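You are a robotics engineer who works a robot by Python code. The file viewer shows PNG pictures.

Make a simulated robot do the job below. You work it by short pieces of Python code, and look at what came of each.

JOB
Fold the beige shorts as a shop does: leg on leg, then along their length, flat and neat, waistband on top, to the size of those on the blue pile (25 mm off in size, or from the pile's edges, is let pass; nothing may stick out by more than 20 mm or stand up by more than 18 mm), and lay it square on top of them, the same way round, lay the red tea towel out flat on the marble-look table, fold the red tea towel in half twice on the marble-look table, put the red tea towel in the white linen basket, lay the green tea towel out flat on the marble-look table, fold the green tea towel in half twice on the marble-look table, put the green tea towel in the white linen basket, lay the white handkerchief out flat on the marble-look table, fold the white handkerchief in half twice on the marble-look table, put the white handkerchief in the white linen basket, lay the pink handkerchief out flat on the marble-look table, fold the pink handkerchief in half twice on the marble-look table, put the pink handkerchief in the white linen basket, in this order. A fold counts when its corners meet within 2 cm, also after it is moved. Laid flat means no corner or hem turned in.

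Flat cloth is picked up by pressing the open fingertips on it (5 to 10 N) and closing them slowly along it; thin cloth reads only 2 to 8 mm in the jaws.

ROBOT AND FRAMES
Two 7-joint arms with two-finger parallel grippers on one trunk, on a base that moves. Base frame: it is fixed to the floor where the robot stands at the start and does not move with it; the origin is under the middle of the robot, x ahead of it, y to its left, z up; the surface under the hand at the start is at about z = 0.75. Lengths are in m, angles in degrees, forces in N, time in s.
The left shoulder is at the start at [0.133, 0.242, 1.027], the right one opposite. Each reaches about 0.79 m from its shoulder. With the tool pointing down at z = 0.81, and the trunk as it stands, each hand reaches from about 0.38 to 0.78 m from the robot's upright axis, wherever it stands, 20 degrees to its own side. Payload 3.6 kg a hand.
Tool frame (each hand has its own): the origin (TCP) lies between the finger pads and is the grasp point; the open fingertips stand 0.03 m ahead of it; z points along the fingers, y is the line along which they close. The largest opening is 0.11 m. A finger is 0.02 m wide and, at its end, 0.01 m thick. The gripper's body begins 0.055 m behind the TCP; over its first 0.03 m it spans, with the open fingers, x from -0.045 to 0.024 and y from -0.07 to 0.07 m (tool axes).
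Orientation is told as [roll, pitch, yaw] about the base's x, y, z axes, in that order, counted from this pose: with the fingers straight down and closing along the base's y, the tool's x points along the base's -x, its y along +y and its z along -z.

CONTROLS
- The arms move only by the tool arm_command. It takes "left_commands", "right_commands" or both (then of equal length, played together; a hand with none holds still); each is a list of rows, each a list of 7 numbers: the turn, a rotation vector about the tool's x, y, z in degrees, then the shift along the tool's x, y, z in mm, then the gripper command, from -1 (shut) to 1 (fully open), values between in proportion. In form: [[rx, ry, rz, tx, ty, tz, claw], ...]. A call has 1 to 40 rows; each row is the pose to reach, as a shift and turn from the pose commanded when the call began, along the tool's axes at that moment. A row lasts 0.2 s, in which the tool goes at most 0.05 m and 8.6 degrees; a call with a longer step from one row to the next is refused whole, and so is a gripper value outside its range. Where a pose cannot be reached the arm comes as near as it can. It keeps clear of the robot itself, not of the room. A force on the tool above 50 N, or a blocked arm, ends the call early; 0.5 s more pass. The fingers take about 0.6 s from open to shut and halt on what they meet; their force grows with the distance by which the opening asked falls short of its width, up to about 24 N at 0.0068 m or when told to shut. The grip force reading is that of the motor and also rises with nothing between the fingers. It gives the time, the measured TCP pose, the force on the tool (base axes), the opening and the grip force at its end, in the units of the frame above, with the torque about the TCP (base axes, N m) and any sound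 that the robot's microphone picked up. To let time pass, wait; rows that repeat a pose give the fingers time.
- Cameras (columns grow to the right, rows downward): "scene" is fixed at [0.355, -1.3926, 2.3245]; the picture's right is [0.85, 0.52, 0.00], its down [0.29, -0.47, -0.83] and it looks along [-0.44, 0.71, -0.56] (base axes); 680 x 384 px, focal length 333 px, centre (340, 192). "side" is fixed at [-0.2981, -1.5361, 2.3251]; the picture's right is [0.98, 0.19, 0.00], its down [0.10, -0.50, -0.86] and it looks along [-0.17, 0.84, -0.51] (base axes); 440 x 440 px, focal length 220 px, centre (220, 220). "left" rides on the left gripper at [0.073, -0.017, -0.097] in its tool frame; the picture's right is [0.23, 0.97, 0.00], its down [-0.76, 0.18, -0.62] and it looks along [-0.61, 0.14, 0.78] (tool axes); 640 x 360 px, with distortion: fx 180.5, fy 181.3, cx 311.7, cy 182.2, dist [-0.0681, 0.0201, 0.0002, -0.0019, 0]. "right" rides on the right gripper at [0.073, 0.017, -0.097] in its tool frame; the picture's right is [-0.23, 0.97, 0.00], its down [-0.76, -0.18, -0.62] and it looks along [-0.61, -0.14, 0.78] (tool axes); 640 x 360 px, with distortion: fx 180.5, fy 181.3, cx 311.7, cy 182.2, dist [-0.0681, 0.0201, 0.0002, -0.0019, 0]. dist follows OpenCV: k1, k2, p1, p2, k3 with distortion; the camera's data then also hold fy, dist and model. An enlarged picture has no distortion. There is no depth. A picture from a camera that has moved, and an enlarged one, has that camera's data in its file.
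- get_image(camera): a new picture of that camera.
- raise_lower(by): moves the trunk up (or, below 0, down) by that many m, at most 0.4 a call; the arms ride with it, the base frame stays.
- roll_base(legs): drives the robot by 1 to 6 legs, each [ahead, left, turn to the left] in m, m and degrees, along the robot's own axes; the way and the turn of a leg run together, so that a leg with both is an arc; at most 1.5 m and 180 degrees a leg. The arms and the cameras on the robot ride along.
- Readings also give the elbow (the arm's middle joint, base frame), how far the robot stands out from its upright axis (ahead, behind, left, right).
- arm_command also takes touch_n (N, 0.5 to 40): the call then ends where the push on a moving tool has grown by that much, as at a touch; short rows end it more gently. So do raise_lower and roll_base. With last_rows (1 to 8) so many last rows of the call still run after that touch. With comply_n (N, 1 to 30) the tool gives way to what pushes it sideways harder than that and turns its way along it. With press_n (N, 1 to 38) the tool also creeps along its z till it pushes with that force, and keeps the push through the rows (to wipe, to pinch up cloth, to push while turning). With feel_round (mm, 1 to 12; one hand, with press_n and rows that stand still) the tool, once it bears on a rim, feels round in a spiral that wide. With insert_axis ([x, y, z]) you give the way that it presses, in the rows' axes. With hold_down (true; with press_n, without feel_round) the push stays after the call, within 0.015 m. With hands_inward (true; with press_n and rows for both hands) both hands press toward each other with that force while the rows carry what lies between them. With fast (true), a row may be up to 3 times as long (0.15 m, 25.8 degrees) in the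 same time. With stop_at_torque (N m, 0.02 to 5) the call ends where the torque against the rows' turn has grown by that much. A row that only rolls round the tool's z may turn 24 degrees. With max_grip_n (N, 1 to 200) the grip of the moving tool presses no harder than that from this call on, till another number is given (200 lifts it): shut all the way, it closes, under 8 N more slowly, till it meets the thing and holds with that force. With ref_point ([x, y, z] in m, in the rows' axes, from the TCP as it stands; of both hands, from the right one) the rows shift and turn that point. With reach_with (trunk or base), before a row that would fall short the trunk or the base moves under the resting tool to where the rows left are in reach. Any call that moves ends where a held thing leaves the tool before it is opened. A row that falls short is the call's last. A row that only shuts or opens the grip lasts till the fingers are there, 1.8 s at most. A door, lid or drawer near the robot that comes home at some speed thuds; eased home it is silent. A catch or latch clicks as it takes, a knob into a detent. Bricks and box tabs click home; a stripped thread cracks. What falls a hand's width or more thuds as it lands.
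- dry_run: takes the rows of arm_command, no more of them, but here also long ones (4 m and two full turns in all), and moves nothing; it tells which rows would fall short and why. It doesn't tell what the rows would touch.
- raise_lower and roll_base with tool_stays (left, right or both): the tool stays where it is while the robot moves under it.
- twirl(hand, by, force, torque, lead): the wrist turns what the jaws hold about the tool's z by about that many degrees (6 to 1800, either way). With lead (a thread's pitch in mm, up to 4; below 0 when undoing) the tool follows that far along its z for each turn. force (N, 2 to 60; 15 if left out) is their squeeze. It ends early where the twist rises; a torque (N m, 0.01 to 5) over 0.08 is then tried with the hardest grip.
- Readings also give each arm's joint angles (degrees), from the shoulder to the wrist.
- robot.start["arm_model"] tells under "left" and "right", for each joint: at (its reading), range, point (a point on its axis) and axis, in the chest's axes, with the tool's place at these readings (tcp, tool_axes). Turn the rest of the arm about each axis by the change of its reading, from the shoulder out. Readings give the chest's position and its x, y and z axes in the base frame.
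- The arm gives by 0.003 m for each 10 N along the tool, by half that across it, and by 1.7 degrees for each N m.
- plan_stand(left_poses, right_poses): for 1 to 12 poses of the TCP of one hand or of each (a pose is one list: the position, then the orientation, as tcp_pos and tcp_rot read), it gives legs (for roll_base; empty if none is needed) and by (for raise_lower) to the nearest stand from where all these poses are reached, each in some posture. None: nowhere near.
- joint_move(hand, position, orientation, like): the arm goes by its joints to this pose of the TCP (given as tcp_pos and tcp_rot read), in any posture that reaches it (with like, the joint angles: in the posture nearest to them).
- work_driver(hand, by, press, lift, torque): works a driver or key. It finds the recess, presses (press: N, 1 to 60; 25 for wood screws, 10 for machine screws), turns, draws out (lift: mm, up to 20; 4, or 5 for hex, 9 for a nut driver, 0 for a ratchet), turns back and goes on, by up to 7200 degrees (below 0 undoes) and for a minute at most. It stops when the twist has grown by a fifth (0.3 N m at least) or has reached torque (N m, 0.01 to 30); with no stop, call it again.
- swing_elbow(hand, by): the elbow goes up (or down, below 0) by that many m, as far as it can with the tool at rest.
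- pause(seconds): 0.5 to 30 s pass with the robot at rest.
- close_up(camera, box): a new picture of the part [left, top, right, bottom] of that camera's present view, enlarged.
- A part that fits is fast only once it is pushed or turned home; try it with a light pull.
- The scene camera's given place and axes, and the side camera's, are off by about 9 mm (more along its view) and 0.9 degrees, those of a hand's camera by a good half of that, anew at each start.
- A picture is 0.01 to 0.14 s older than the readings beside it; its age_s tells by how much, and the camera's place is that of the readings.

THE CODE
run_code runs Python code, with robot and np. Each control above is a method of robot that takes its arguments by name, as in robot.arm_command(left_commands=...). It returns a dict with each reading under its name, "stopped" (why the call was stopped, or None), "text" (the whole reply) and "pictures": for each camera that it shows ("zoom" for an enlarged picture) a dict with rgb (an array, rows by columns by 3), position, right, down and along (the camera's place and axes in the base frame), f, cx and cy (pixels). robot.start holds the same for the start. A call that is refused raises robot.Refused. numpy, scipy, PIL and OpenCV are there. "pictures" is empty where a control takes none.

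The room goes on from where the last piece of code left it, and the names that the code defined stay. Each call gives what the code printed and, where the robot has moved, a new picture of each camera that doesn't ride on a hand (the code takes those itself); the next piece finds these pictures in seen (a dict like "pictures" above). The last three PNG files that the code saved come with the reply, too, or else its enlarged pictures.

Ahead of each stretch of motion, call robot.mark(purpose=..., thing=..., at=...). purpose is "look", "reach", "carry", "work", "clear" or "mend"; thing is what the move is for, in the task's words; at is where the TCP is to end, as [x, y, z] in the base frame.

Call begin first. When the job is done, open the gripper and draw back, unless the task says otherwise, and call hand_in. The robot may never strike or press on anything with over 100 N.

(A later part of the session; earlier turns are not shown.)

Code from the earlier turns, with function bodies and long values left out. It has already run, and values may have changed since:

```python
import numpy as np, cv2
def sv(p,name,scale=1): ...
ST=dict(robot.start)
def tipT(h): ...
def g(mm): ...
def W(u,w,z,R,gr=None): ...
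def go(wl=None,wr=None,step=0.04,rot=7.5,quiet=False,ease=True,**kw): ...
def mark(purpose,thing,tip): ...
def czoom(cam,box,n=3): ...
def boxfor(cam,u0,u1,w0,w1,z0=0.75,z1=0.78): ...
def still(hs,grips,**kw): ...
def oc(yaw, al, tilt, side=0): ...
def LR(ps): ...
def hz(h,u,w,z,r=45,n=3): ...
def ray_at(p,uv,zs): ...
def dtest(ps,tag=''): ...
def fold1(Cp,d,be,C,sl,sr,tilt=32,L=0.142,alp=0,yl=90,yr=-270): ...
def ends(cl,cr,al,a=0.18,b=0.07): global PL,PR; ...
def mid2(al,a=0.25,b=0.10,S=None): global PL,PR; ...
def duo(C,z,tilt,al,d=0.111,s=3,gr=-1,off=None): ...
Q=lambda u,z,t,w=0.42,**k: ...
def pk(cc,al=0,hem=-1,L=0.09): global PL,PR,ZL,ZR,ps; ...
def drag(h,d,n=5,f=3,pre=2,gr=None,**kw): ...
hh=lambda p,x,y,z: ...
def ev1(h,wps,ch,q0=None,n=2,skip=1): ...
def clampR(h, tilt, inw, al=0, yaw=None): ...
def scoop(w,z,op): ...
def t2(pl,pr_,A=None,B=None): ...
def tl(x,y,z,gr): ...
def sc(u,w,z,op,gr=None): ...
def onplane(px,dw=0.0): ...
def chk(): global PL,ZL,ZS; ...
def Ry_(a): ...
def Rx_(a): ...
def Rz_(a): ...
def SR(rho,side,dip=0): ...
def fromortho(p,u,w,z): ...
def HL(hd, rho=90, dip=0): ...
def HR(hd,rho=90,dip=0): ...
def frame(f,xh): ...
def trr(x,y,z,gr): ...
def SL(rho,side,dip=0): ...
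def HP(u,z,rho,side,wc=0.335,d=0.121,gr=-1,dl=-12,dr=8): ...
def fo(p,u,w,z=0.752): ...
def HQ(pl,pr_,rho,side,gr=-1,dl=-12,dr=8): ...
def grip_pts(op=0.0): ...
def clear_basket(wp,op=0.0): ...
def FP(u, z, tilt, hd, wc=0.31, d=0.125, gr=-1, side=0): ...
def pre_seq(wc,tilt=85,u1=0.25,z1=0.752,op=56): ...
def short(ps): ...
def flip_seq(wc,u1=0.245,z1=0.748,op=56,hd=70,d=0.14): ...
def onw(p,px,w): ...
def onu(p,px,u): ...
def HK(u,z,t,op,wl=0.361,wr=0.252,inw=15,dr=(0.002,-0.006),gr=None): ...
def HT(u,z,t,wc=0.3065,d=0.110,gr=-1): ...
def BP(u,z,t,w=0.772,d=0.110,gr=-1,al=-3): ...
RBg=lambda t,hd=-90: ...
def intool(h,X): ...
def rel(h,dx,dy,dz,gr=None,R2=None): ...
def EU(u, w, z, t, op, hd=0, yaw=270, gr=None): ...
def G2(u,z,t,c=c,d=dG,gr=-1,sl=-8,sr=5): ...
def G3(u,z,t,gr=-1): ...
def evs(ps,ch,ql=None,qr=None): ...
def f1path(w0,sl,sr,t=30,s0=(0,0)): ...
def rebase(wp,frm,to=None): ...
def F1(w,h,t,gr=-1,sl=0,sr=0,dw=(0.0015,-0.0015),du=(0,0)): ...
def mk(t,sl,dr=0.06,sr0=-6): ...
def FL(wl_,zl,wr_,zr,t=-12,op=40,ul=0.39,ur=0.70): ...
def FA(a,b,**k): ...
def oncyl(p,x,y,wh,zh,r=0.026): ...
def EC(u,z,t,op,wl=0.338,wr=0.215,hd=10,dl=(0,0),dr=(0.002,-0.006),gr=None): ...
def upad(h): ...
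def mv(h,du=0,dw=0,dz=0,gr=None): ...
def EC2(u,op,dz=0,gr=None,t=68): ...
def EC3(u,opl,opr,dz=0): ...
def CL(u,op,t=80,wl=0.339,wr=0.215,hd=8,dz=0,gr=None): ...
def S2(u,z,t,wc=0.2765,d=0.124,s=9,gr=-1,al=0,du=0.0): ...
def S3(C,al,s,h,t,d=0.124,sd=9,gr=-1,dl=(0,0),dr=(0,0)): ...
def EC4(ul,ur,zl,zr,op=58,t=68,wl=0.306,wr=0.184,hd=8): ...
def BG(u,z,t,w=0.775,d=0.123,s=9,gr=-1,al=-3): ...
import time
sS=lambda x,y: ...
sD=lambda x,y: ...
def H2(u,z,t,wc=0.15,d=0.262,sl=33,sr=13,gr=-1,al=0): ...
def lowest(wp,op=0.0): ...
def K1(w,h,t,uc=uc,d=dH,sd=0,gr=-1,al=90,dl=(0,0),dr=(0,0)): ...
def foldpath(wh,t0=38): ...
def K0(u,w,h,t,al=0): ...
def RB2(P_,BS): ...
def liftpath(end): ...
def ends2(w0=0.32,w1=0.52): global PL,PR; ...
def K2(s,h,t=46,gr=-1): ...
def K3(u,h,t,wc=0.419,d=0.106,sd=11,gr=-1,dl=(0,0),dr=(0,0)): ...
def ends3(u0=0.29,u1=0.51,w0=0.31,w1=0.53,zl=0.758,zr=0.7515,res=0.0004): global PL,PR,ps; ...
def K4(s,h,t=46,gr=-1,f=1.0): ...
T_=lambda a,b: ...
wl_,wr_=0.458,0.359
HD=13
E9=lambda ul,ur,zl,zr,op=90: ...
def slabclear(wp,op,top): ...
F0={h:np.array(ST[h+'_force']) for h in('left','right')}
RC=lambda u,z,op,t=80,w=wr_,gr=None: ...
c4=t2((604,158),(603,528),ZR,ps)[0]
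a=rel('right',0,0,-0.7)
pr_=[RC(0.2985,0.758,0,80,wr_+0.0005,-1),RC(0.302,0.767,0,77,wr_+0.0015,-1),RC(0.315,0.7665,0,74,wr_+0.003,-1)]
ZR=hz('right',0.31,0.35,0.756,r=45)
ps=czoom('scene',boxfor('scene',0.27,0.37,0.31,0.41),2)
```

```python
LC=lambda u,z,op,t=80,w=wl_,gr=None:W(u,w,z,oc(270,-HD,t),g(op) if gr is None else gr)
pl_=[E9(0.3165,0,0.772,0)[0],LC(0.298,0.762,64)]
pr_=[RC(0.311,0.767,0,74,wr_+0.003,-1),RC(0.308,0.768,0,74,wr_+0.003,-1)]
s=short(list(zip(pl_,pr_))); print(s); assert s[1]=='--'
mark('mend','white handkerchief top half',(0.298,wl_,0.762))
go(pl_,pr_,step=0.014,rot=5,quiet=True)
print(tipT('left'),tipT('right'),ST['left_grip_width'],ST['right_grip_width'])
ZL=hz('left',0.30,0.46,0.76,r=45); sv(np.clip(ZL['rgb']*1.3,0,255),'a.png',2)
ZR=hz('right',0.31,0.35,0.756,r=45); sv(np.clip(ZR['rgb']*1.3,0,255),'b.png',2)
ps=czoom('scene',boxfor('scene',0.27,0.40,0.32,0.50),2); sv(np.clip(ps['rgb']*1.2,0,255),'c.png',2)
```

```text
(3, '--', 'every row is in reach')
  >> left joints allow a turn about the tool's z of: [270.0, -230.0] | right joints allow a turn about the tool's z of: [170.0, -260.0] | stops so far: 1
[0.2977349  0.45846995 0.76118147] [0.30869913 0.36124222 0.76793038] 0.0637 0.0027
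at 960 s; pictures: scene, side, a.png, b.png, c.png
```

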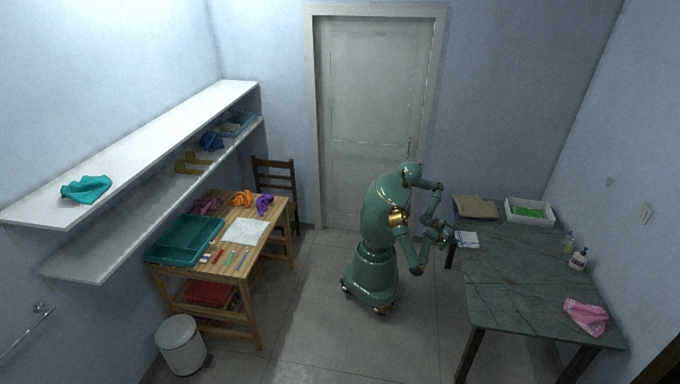

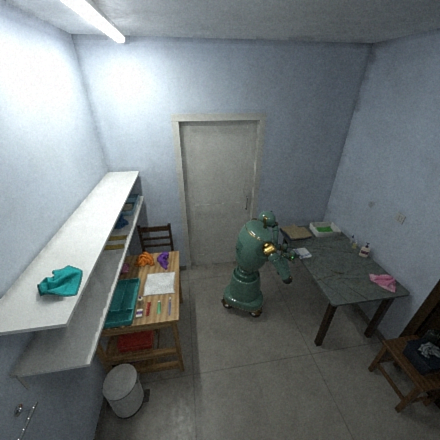

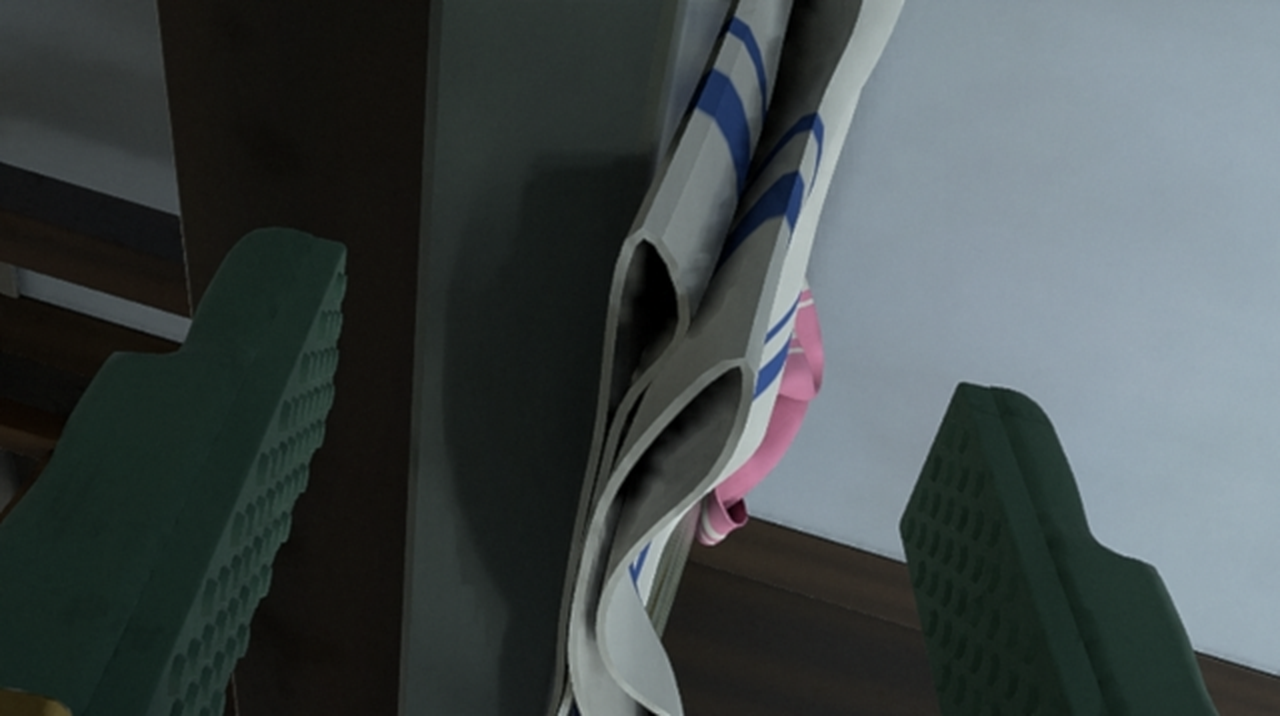

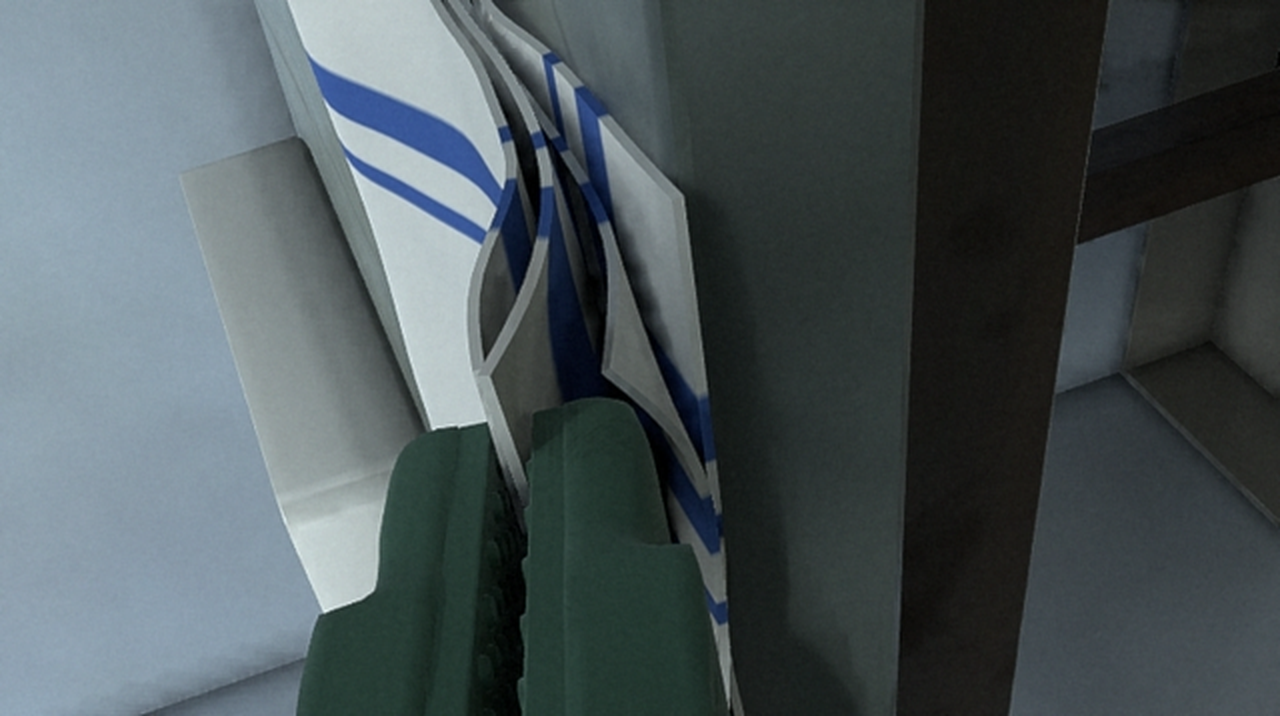

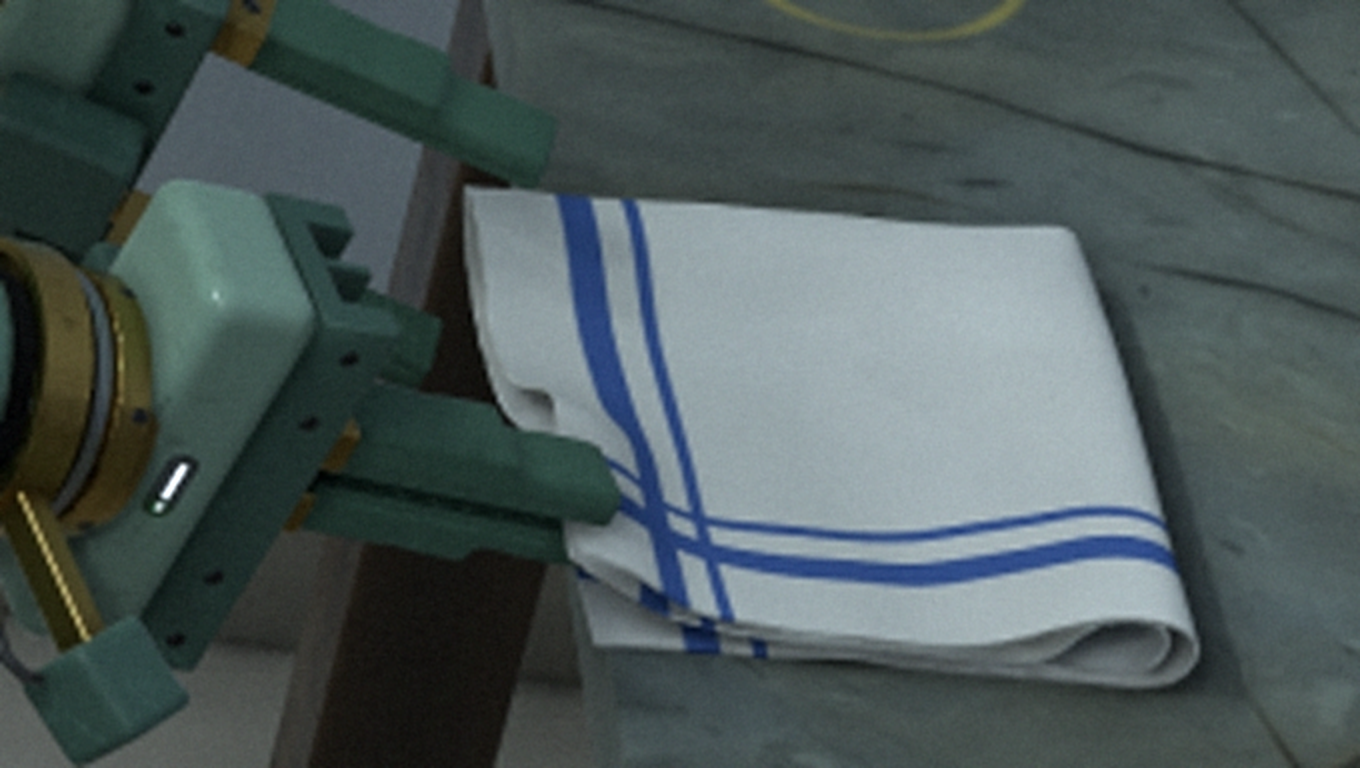

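```python
X,e=t2((745,364),(468,187),ZL,ps); print('top fold',X,e,intool('left',X))
for w in(0.470,0.474,0.478):
    X=onw(ZL,(640,237),w); print('low fold',X,intool('left',X))
for u in(0.300,0.303): print(onu(ZL,(640,237),u),onu(ZL,(605,400),u))
# stripes on the fold lines: 26 mm from the hem
print('top stripe',t2((795,185),(578,197),ZL,ps))
for w in(0.470,0.474,0.478): print('low stripe',onw(ZL,(712,85),w),'top stripe',onw(ZL,(797,188),w))
print(t2((683,195),(594,645),ZR,ps),onw(ZR,(606,373),0.344))
```

```text
top fold [0.2911 0.4695 0.7685] [2.8 2.8] [  9.3   5.5 -10.2]
low fold [0.3078 0.47   0.7562] [13.5 -3.6  8. ]
low fold [0.3024 0.474  0.7568] [16.2 -4.1  1.8]
low fold [0.297  0.478  0.7573] [18.8 -4.8 -4.3]
[0.3    0.4757 0.757 ] [0.3    0.4536 0.7572]
[0.303  0.4735 0.7567] [0.303  0.4508 0.7569]
top stripe (array([0.3178, 0.4727, 0.7677]), array([3.1, 3.1]))
low stripe [0.3403 0.47   0.7571] top stripe [0.3251 0.47   0.7705]
low stripe [0.3335 0.474  0.7577] top stripe [0.319  0.474  0.7704]
low stripe [0.3266 0.478  0.7582] top stripe [0.3128 0.478  0.7703]
(array([0.3117, 0.3313, 0.7474]), array([2.5, 2.5])) [0.3042 0.344  0.7607]
at 960 s; pictures: none, as the robot has not moved
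```

```python
go([mv('left',du=0.5,dz=3,gr=g(46))],None,quiet=True)
still(['left'],[g(32),g(21),g(14),-1]); print(ST['left_grip_width'],ST['left_gripper_force'],tipT('left'))
ZL=hz('left',0.30,0.46,0.76,r=45); sv(np.clip(ZL['rgb']*1.3,0,255),'a.png',2)
```

```text
>> left joints allow a turn about the tool's z of: [270.0, -230.0] | stops so far: 1
  >> left_mean force: [1.33, 0.75, -3.04] | right_mean force: [-0.24, -0.48, -1.21] | left joints allow a turn about the tool's z of: [270.0, -230.0] | stops so far: 1
0.0027 24.0 [0.29920845 0.45805329 0.76343597]
at 963 s; pictures: scene, side, a.png
```

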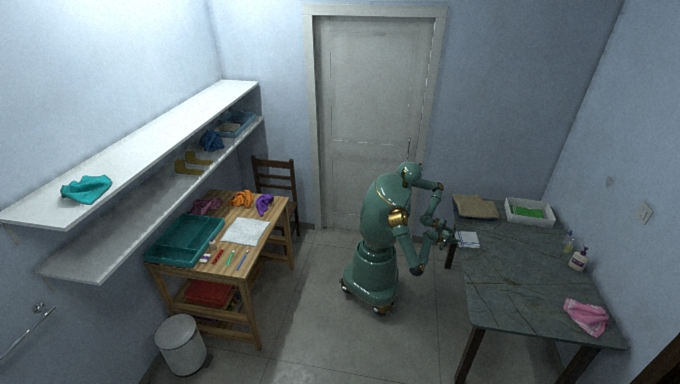

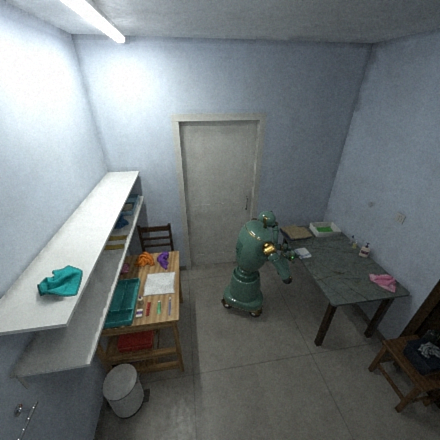

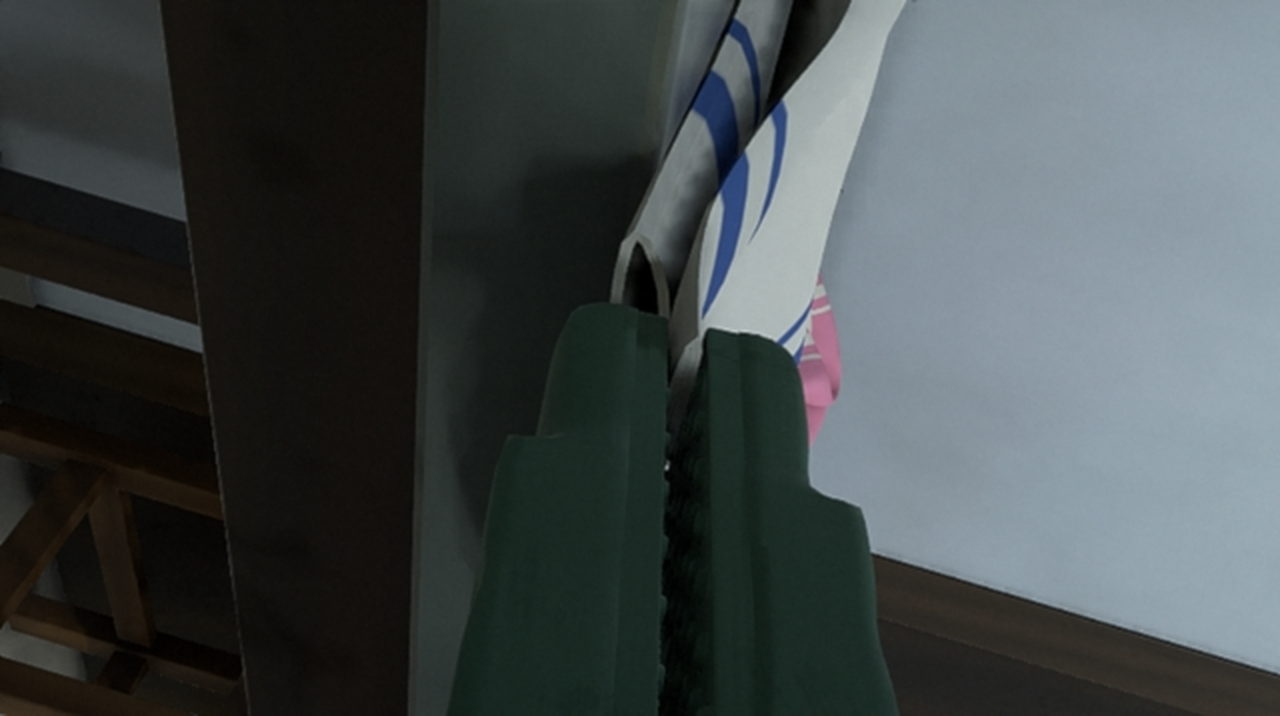

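```python
def K5(u,h,t,gr=-1,dl=0,dr=0,wc=0.412):
    return K3(u,h,t,wc=wc,d=0.098,sd=13,gr=gr,dl=(-0.002+dl,0),dr=(0.002+dr,0))
UP=[K5(0.303,0.022,72,wc=0.4105),K5(0.311,0.043,62),K5(0.33,0.07,54),K5(0.356,0.096,48),K5(0.385,0.117,46)]
DN=[K5(0.364,0.093,46),K5(0.342,0.064,48),K5(0.327,0.039,52),K5(0.32,0.024,56)]
s=short(UP+DN); print(s); assert s[1]=='--'
mark('mend','white handkerchief top half',(0.383,0.461,0.873))
go(*LR(UP),step=0.016,rot=5)
ends3(0.28,0.50,0.29,0.51)
```

```text
(10, '--', 'every row is in reach')
  >> left joints allow a turn about the tool's z of: [230.0, -210.0] | right joints allow a turn about the tool's z of: [150.0, -190.0] | stops so far: 1
left tip [0.3824 0.4612 0.8727] rot [46.9, -9.3, -79.6] F [0.5, 0.8, -1.7] w 0.0025 gf 24.2 elb [0.163 0.789 1.076] q [119.1, 27.5, -103.5, 112.8, 68.4, -74.9, 24.7]
right tip [0.3871 0.3631 0.8668] rot [-47.2, -9.3, 119.4] F [-0.1, 0.0, -1.3] w 0.0027 gf 23.4 elb [0.129 0.1   0.848] q [67.5, 19.7, -44.1, 115.7, 62.2, -114.4, -0.8]
t 965.4 base [-0.249  0.42 ] 1.4 chest [-0.136  0.423  1.035] stopped None
at 966 s; pictures: scene, side, a.png, b.png, c.png
```

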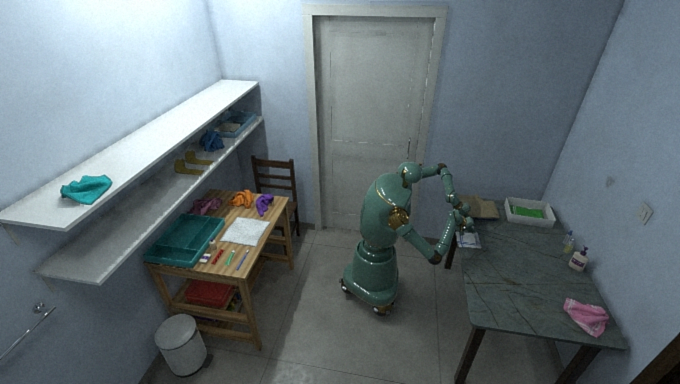

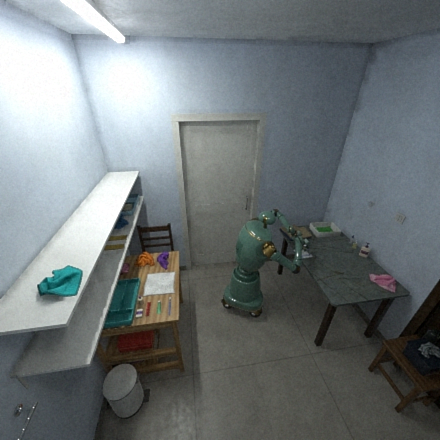

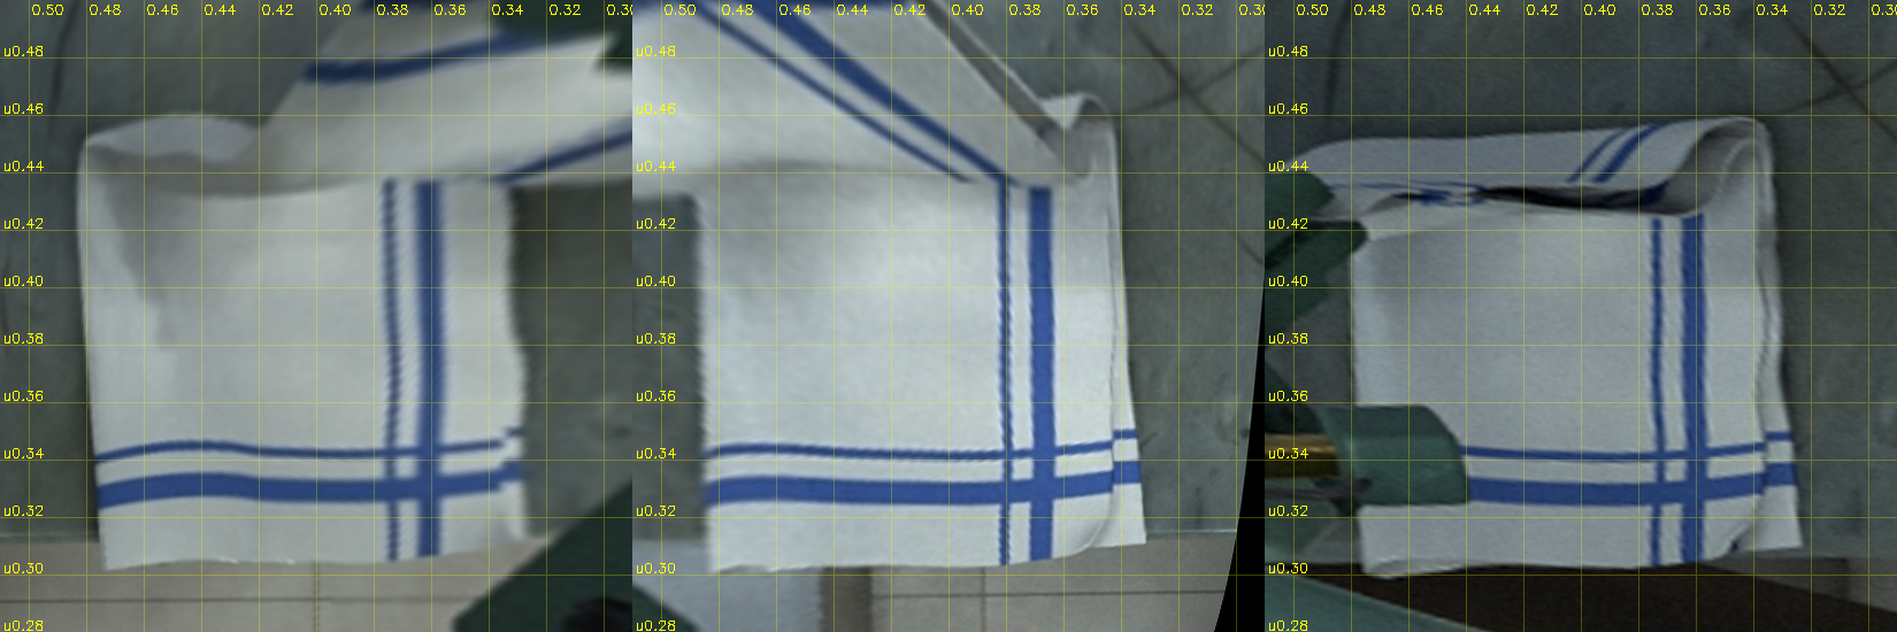

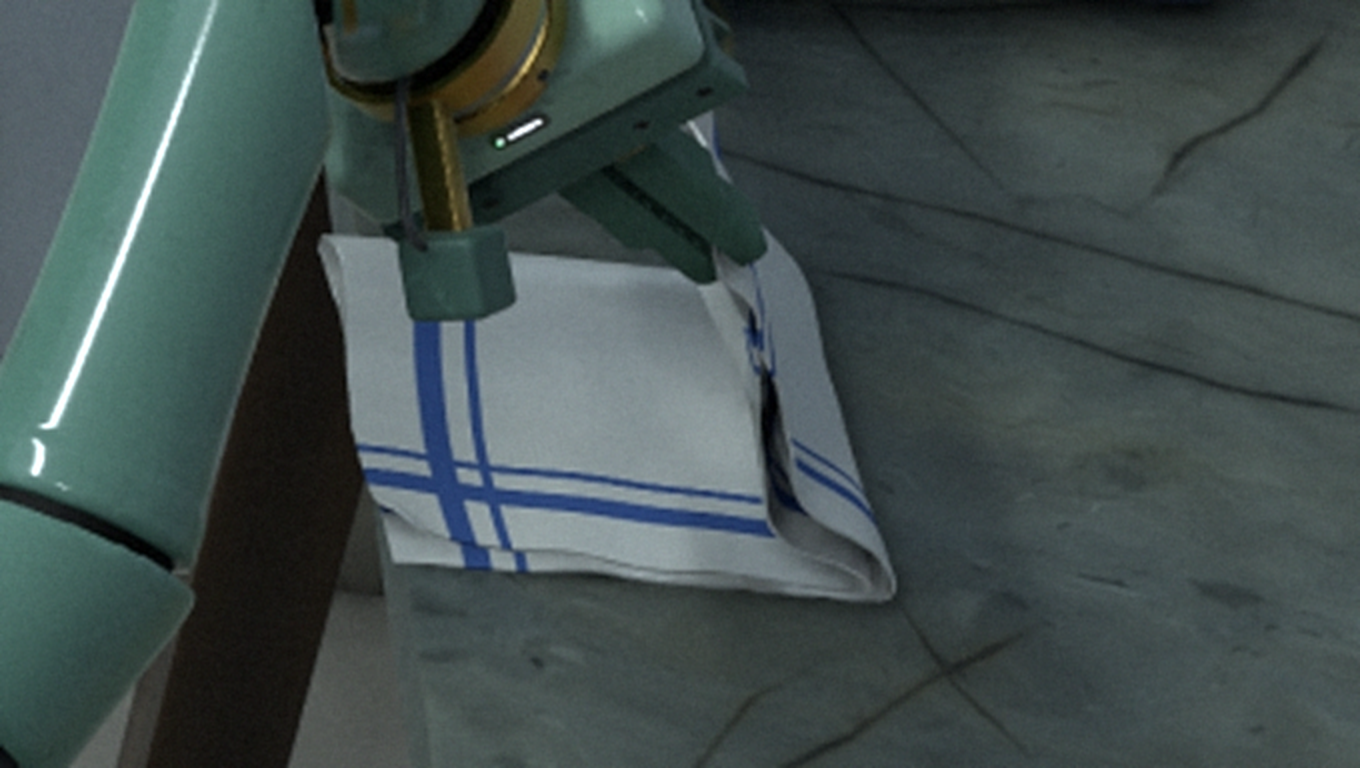

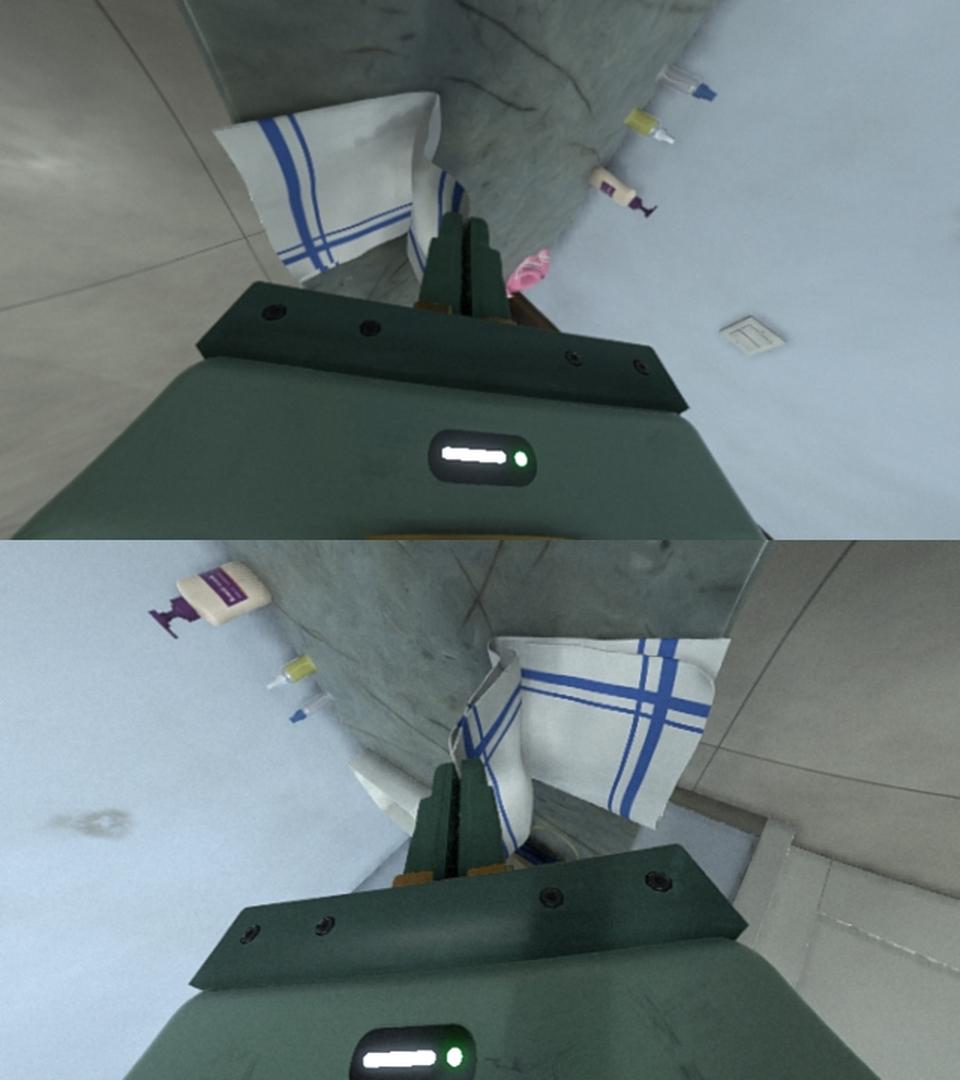

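```python
ZR=hz('right',0.315,0.345,0.755,r=18,n=3); sv(np.clip(ZR['rgb']*1.4,0,255),'a.png',2)
ZL=hz('left',0.315,0.345,0.76,r=18,n=3); sv(np.clip(ZL['rgb']*1.4,0,255),'b.png',2)
ps=czoom('scene',boxfor('scene',0.30,0.34,0.32,0.37,0.75,0.76),4); sv(np.clip(ps['rgb']*1.5,0,255),'c.png',2)
```

```text
at 966 s; pictures: a.png, b.png, c.png
```

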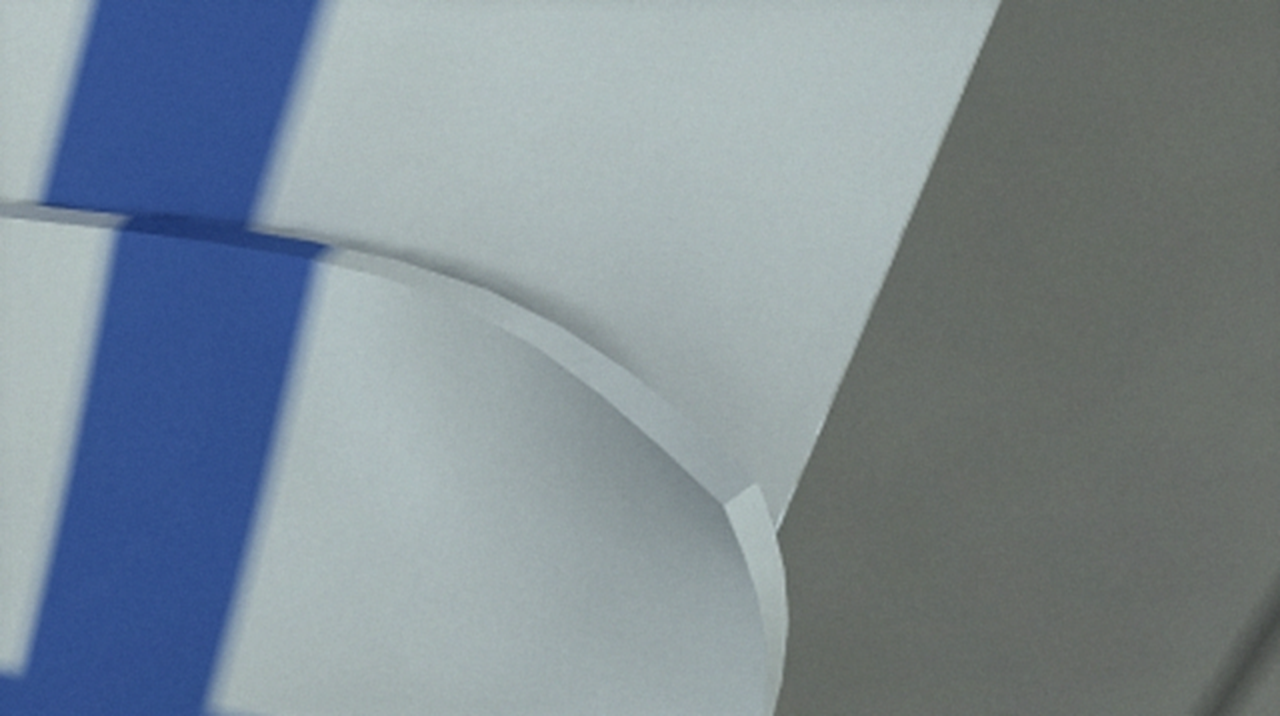

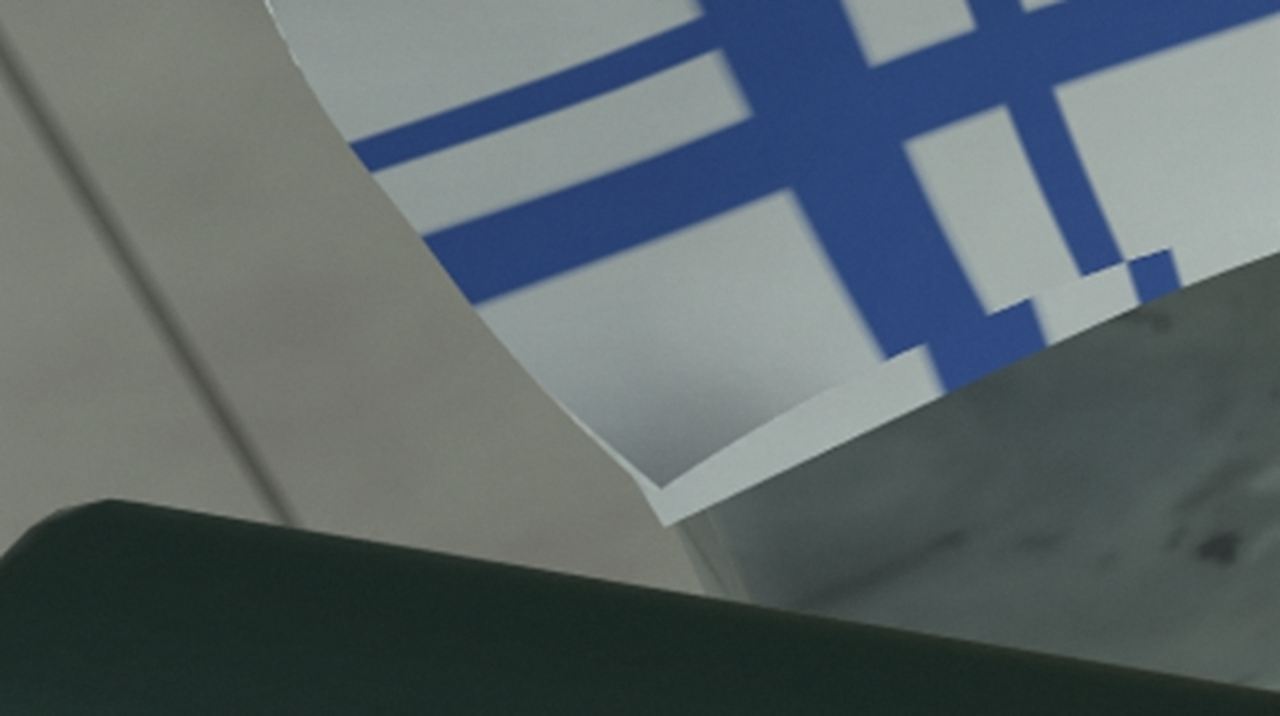

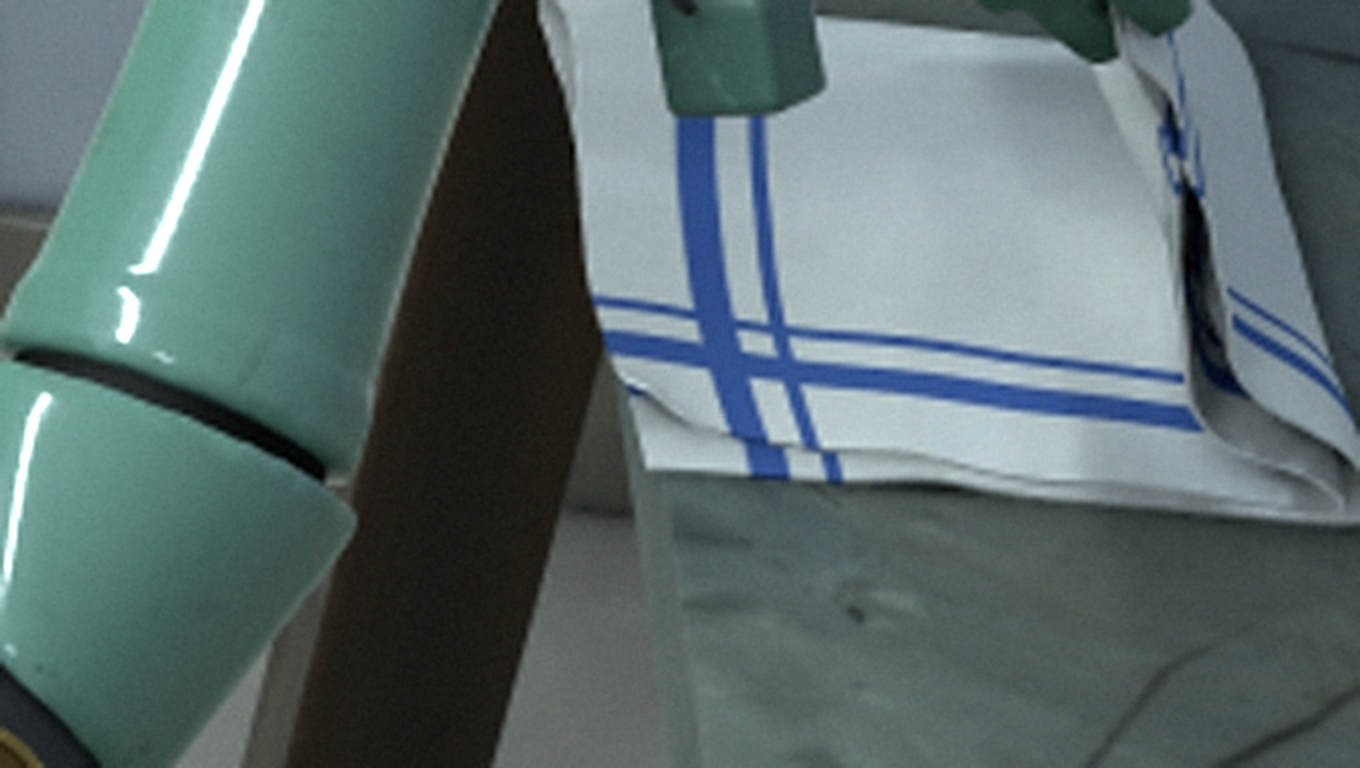

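```python
a=t2((661,488),(742,495),ZL,ZR); print('c3',a,t2((742,495),(622,381),ZR,ps),t2((661,488),(622,381),ZL,ps))
print('c4',t2((666,526),(648,469),ZL,ps))
```

```text
c3 (array([0.3106, 0.3431, 0.7678]), array([1.1, 1.1])) (array([0.3099, 0.3537, 0.7477]), array([1.2, 1.2])) (array([0.3085, 0.3378, 0.7628]), array([3.9, 3.9]))
c4 (array([0.3114, 0.3209, 0.754 ]), array([1.4, 1.4]))
at 966 s; pictures: none, as the robot has not moved
```

```python
DN=[K5(0.364,0.093,46),K5(0.342,0.064,48),K5(0.327,0.039,52),K5(0.3195,0.024,56)]
go(*LR(DN),step=0.014,rot=5)
ends3(0.28,0.50,0.29,0.51)
ZL=hz('left',0.325,0.47,0.765,r=45); ZR=hz('right',0.325,0.34,0.76,r=45); sv(np.clip(np.vstack([ZL['rgb'],ZR['rgb']])*1.4,0,255),'c.png',1.5)
```

```text
>> left joints allow a turn about the tool's z of: [260.0, -220.0] | right joints allow a turn about the tool's z of: [120.0, -250.0] | stops so far: 1
left tip [0.3167 0.4609 0.7802] rot [56.3, -7.1, -80.8] F [0.8, 1.0, -2.0] w 0.0025 gf 23.9 elb [0.168 0.782 0.996] q [104.1, 26.0, -112.4, 125.3, 41.3, -92.7, 48.8]
right tip [0.3225 0.3627 0.7739] rot [-56.2, -7.1, 120.5] F [-0.1, -0.1, -1.2] w 0.0027 gf 24.2 elb [0.054 0.06  0.793] q [50.1, 27.9, -56.7, 127.4, 29.6, -97.7, 0.5]
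t 968.0 base [-0.249  0.42 ] 1.4 chest [-0.135  0.423  1.034] stopped None
at 968 s; pictures: scene, side, a.png, b.png, c.png
```

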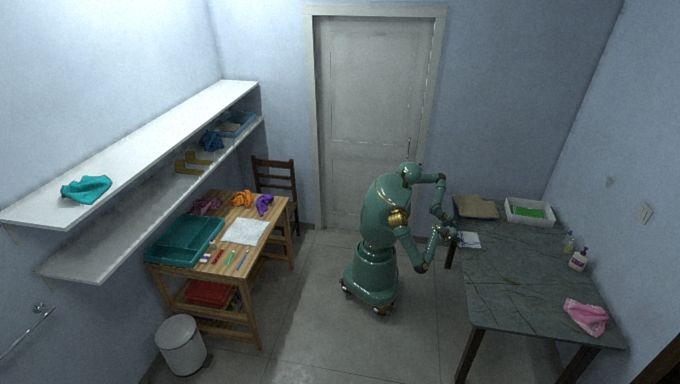

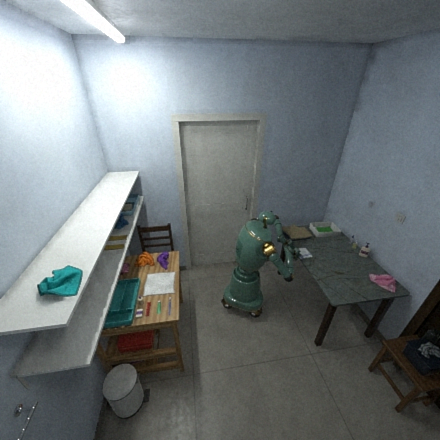

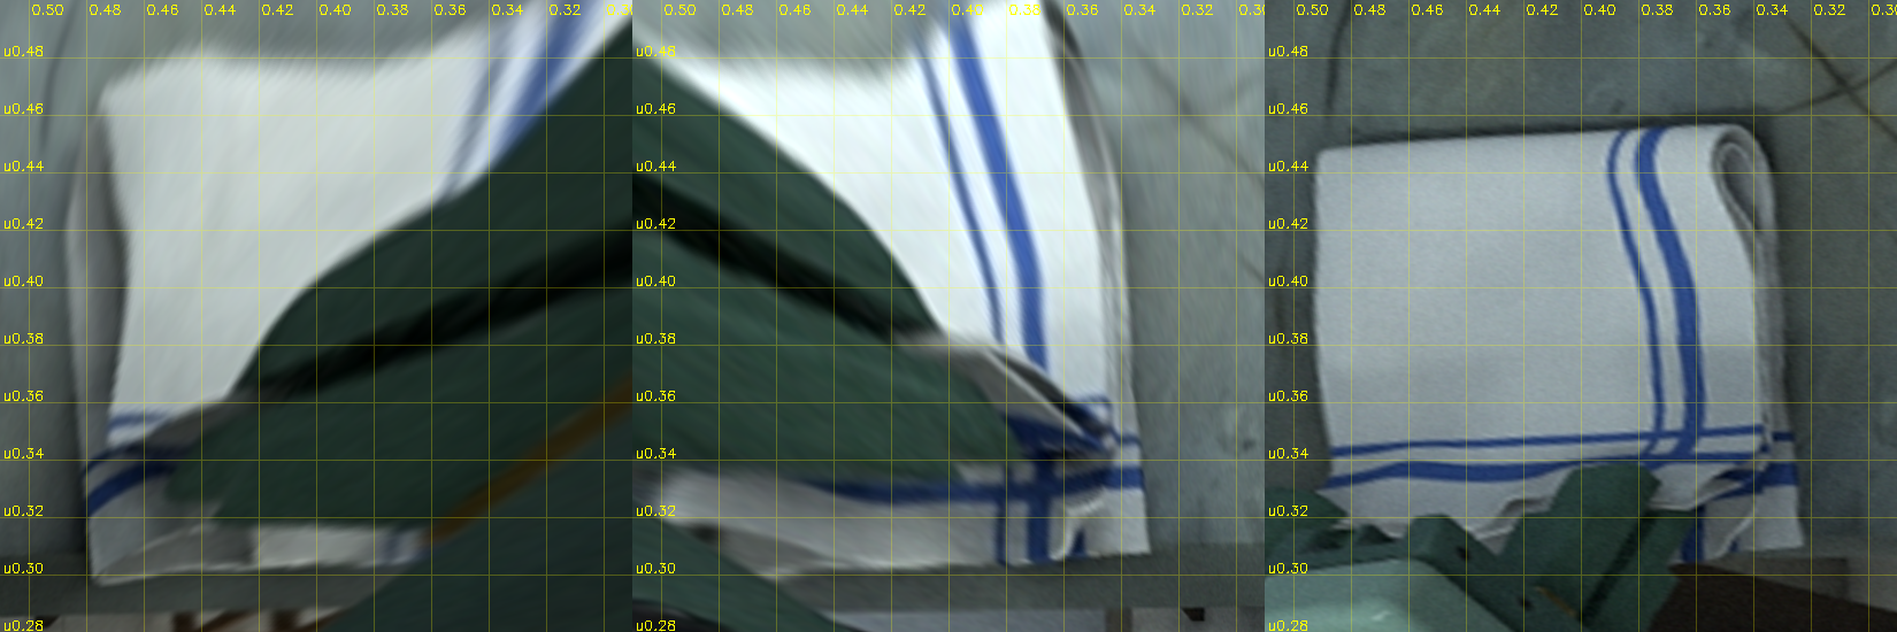

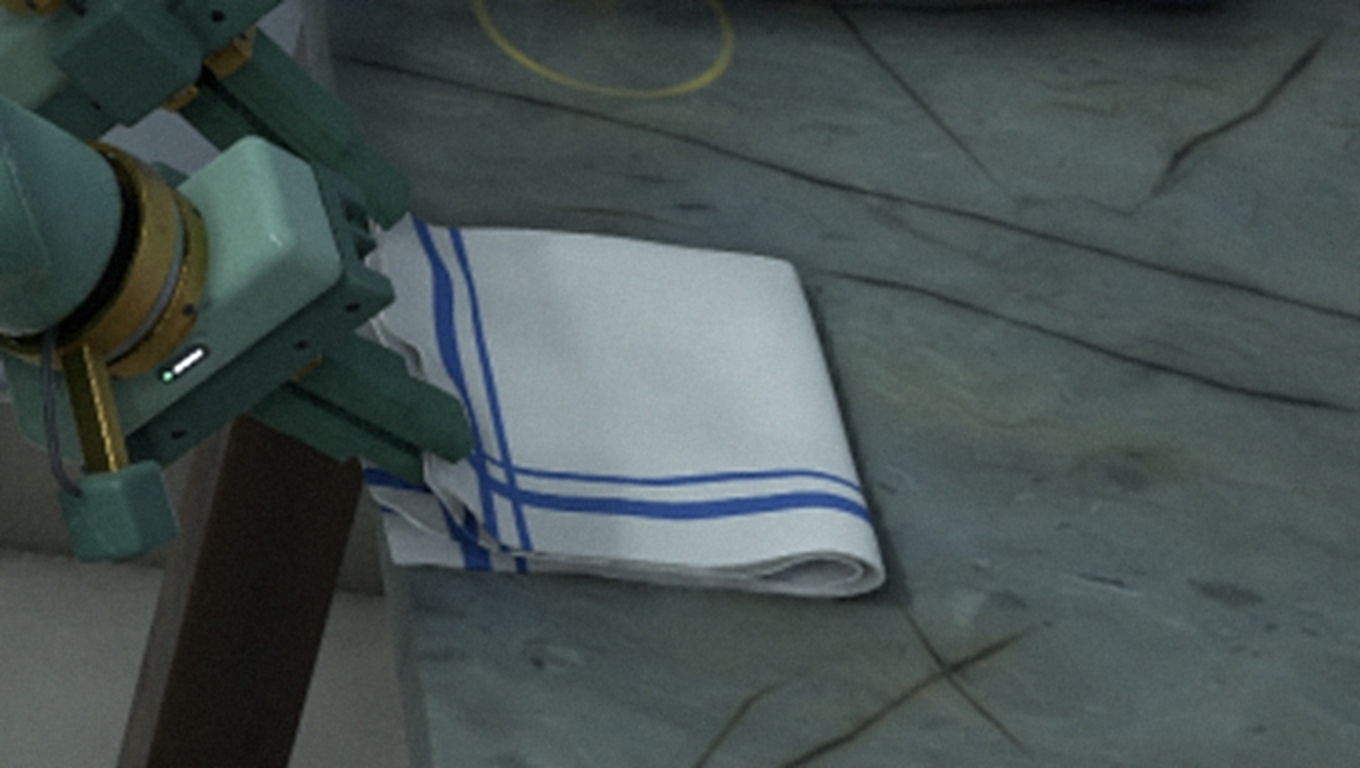

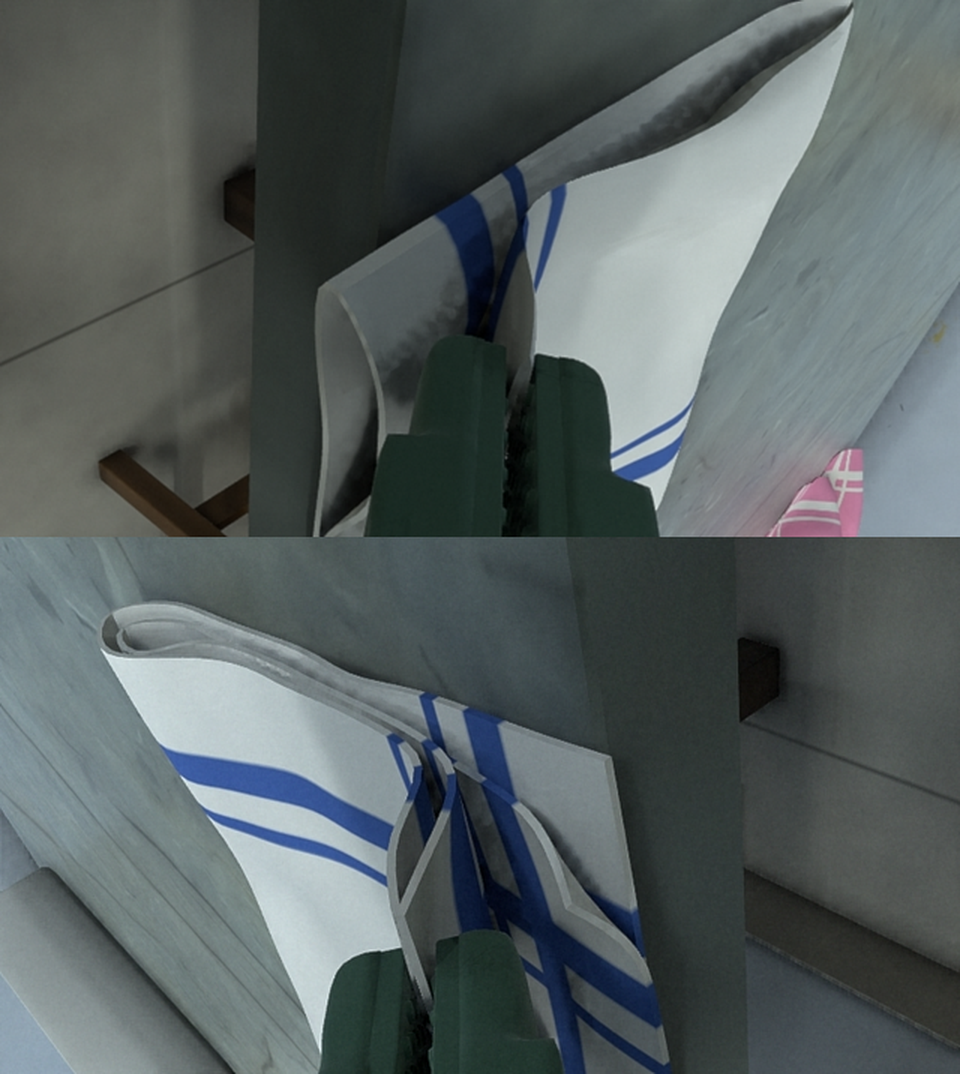

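```python
go([mv('left',du=-1.5,dz=-2)],[mv('right',du=-3,dz=-2.5)],step=0.01,quiet=True)
mark('clear','white handkerchief',(0.285,0.462,0.775))
still(['left','right'],[g(14),g(14)])
a0=(mv('left',du=-16,dw=3,dz=5,gr=g(14.5)),mv('right',du=-16,dw=-3,dz=5,gr=g(14.5)))
a1=(LC(0.286,0.778,24,64,0.465),RC(0.287,0.771,24,64,0.356))
a2=(LC(0.284,0.763,56,78,0.464),RC(0.285,0.756,56,78,0.354))
s=short([a0,a1,a2]); print(s); assert s[1]=='--'
go(*LR([a0,a1,a2]),step=0.014,rot=5)
time.sleep(1)
ZL=hz('left',0.305,0.46,0.76,r=45); sv(np.clip(ZL['rgb']*1.3,0,255),'a.png',2)
ZR=hz('right',0.305,0.35,0.752,r=40); sv(np.clip(ZR['rgb']*1.3,0,255),'b.png',2)
ps=czoom('scene',boxfor('scene',0.28,0.41,0.32,0.50),3); sv(np.clip(ps['rgb']*1.2,0,255),'c.png',2)
```

```text
>> left joints allow a turn about the tool's z of: [260.0, -220.0] | right joints allow a turn about the tool's z of: [120.0, -250.0] | stops so far: 1
  >> left_mean force: [0.83, 0.9, -1.82] | right_mean force: [0.0, -0.2, -1.19] | left joints allow a turn about the tool's z of: [260.0, -220.0] | right joints allow a turn about the tool's z of: [120.0, -250.0] | stops so far: 1
(5, '--', 'every row is in reach')
  >> left joints allow a turn about the tool's z of: [270.0, -230.0] | right joints allow a turn about the tool's z of: [190.0, -270.0] | stops so far: 1
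left tip [0.2841 0.4637 0.7624] rot [78.2, 0.0, -82.9] F [1.3, 0.7, -2.9] w 0.0556 gf 0.0 elb [0.159 0.761 0.927] q [91.6, 21.6, -123.4, 124.4, 17.0, -117.9, 62.5]
right tip [0.2847 0.3537 0.756 ] rot [-78.3, 0.3, 123.1] F [-0.1, -0.5, -1.2] w 0.0554 gf 0.1 elb [0.005 0.025 0.785] q [41.8, 35.6, -72.4, 127.2, -17.6, -81.5, 9.4]
t 971.8 base [-0.249  0.42 ] 1.4 chest [-0.136  0.423  1.034] stopped None
at 972 s; pictures: scene, side, a.png, b.png, c.png
```

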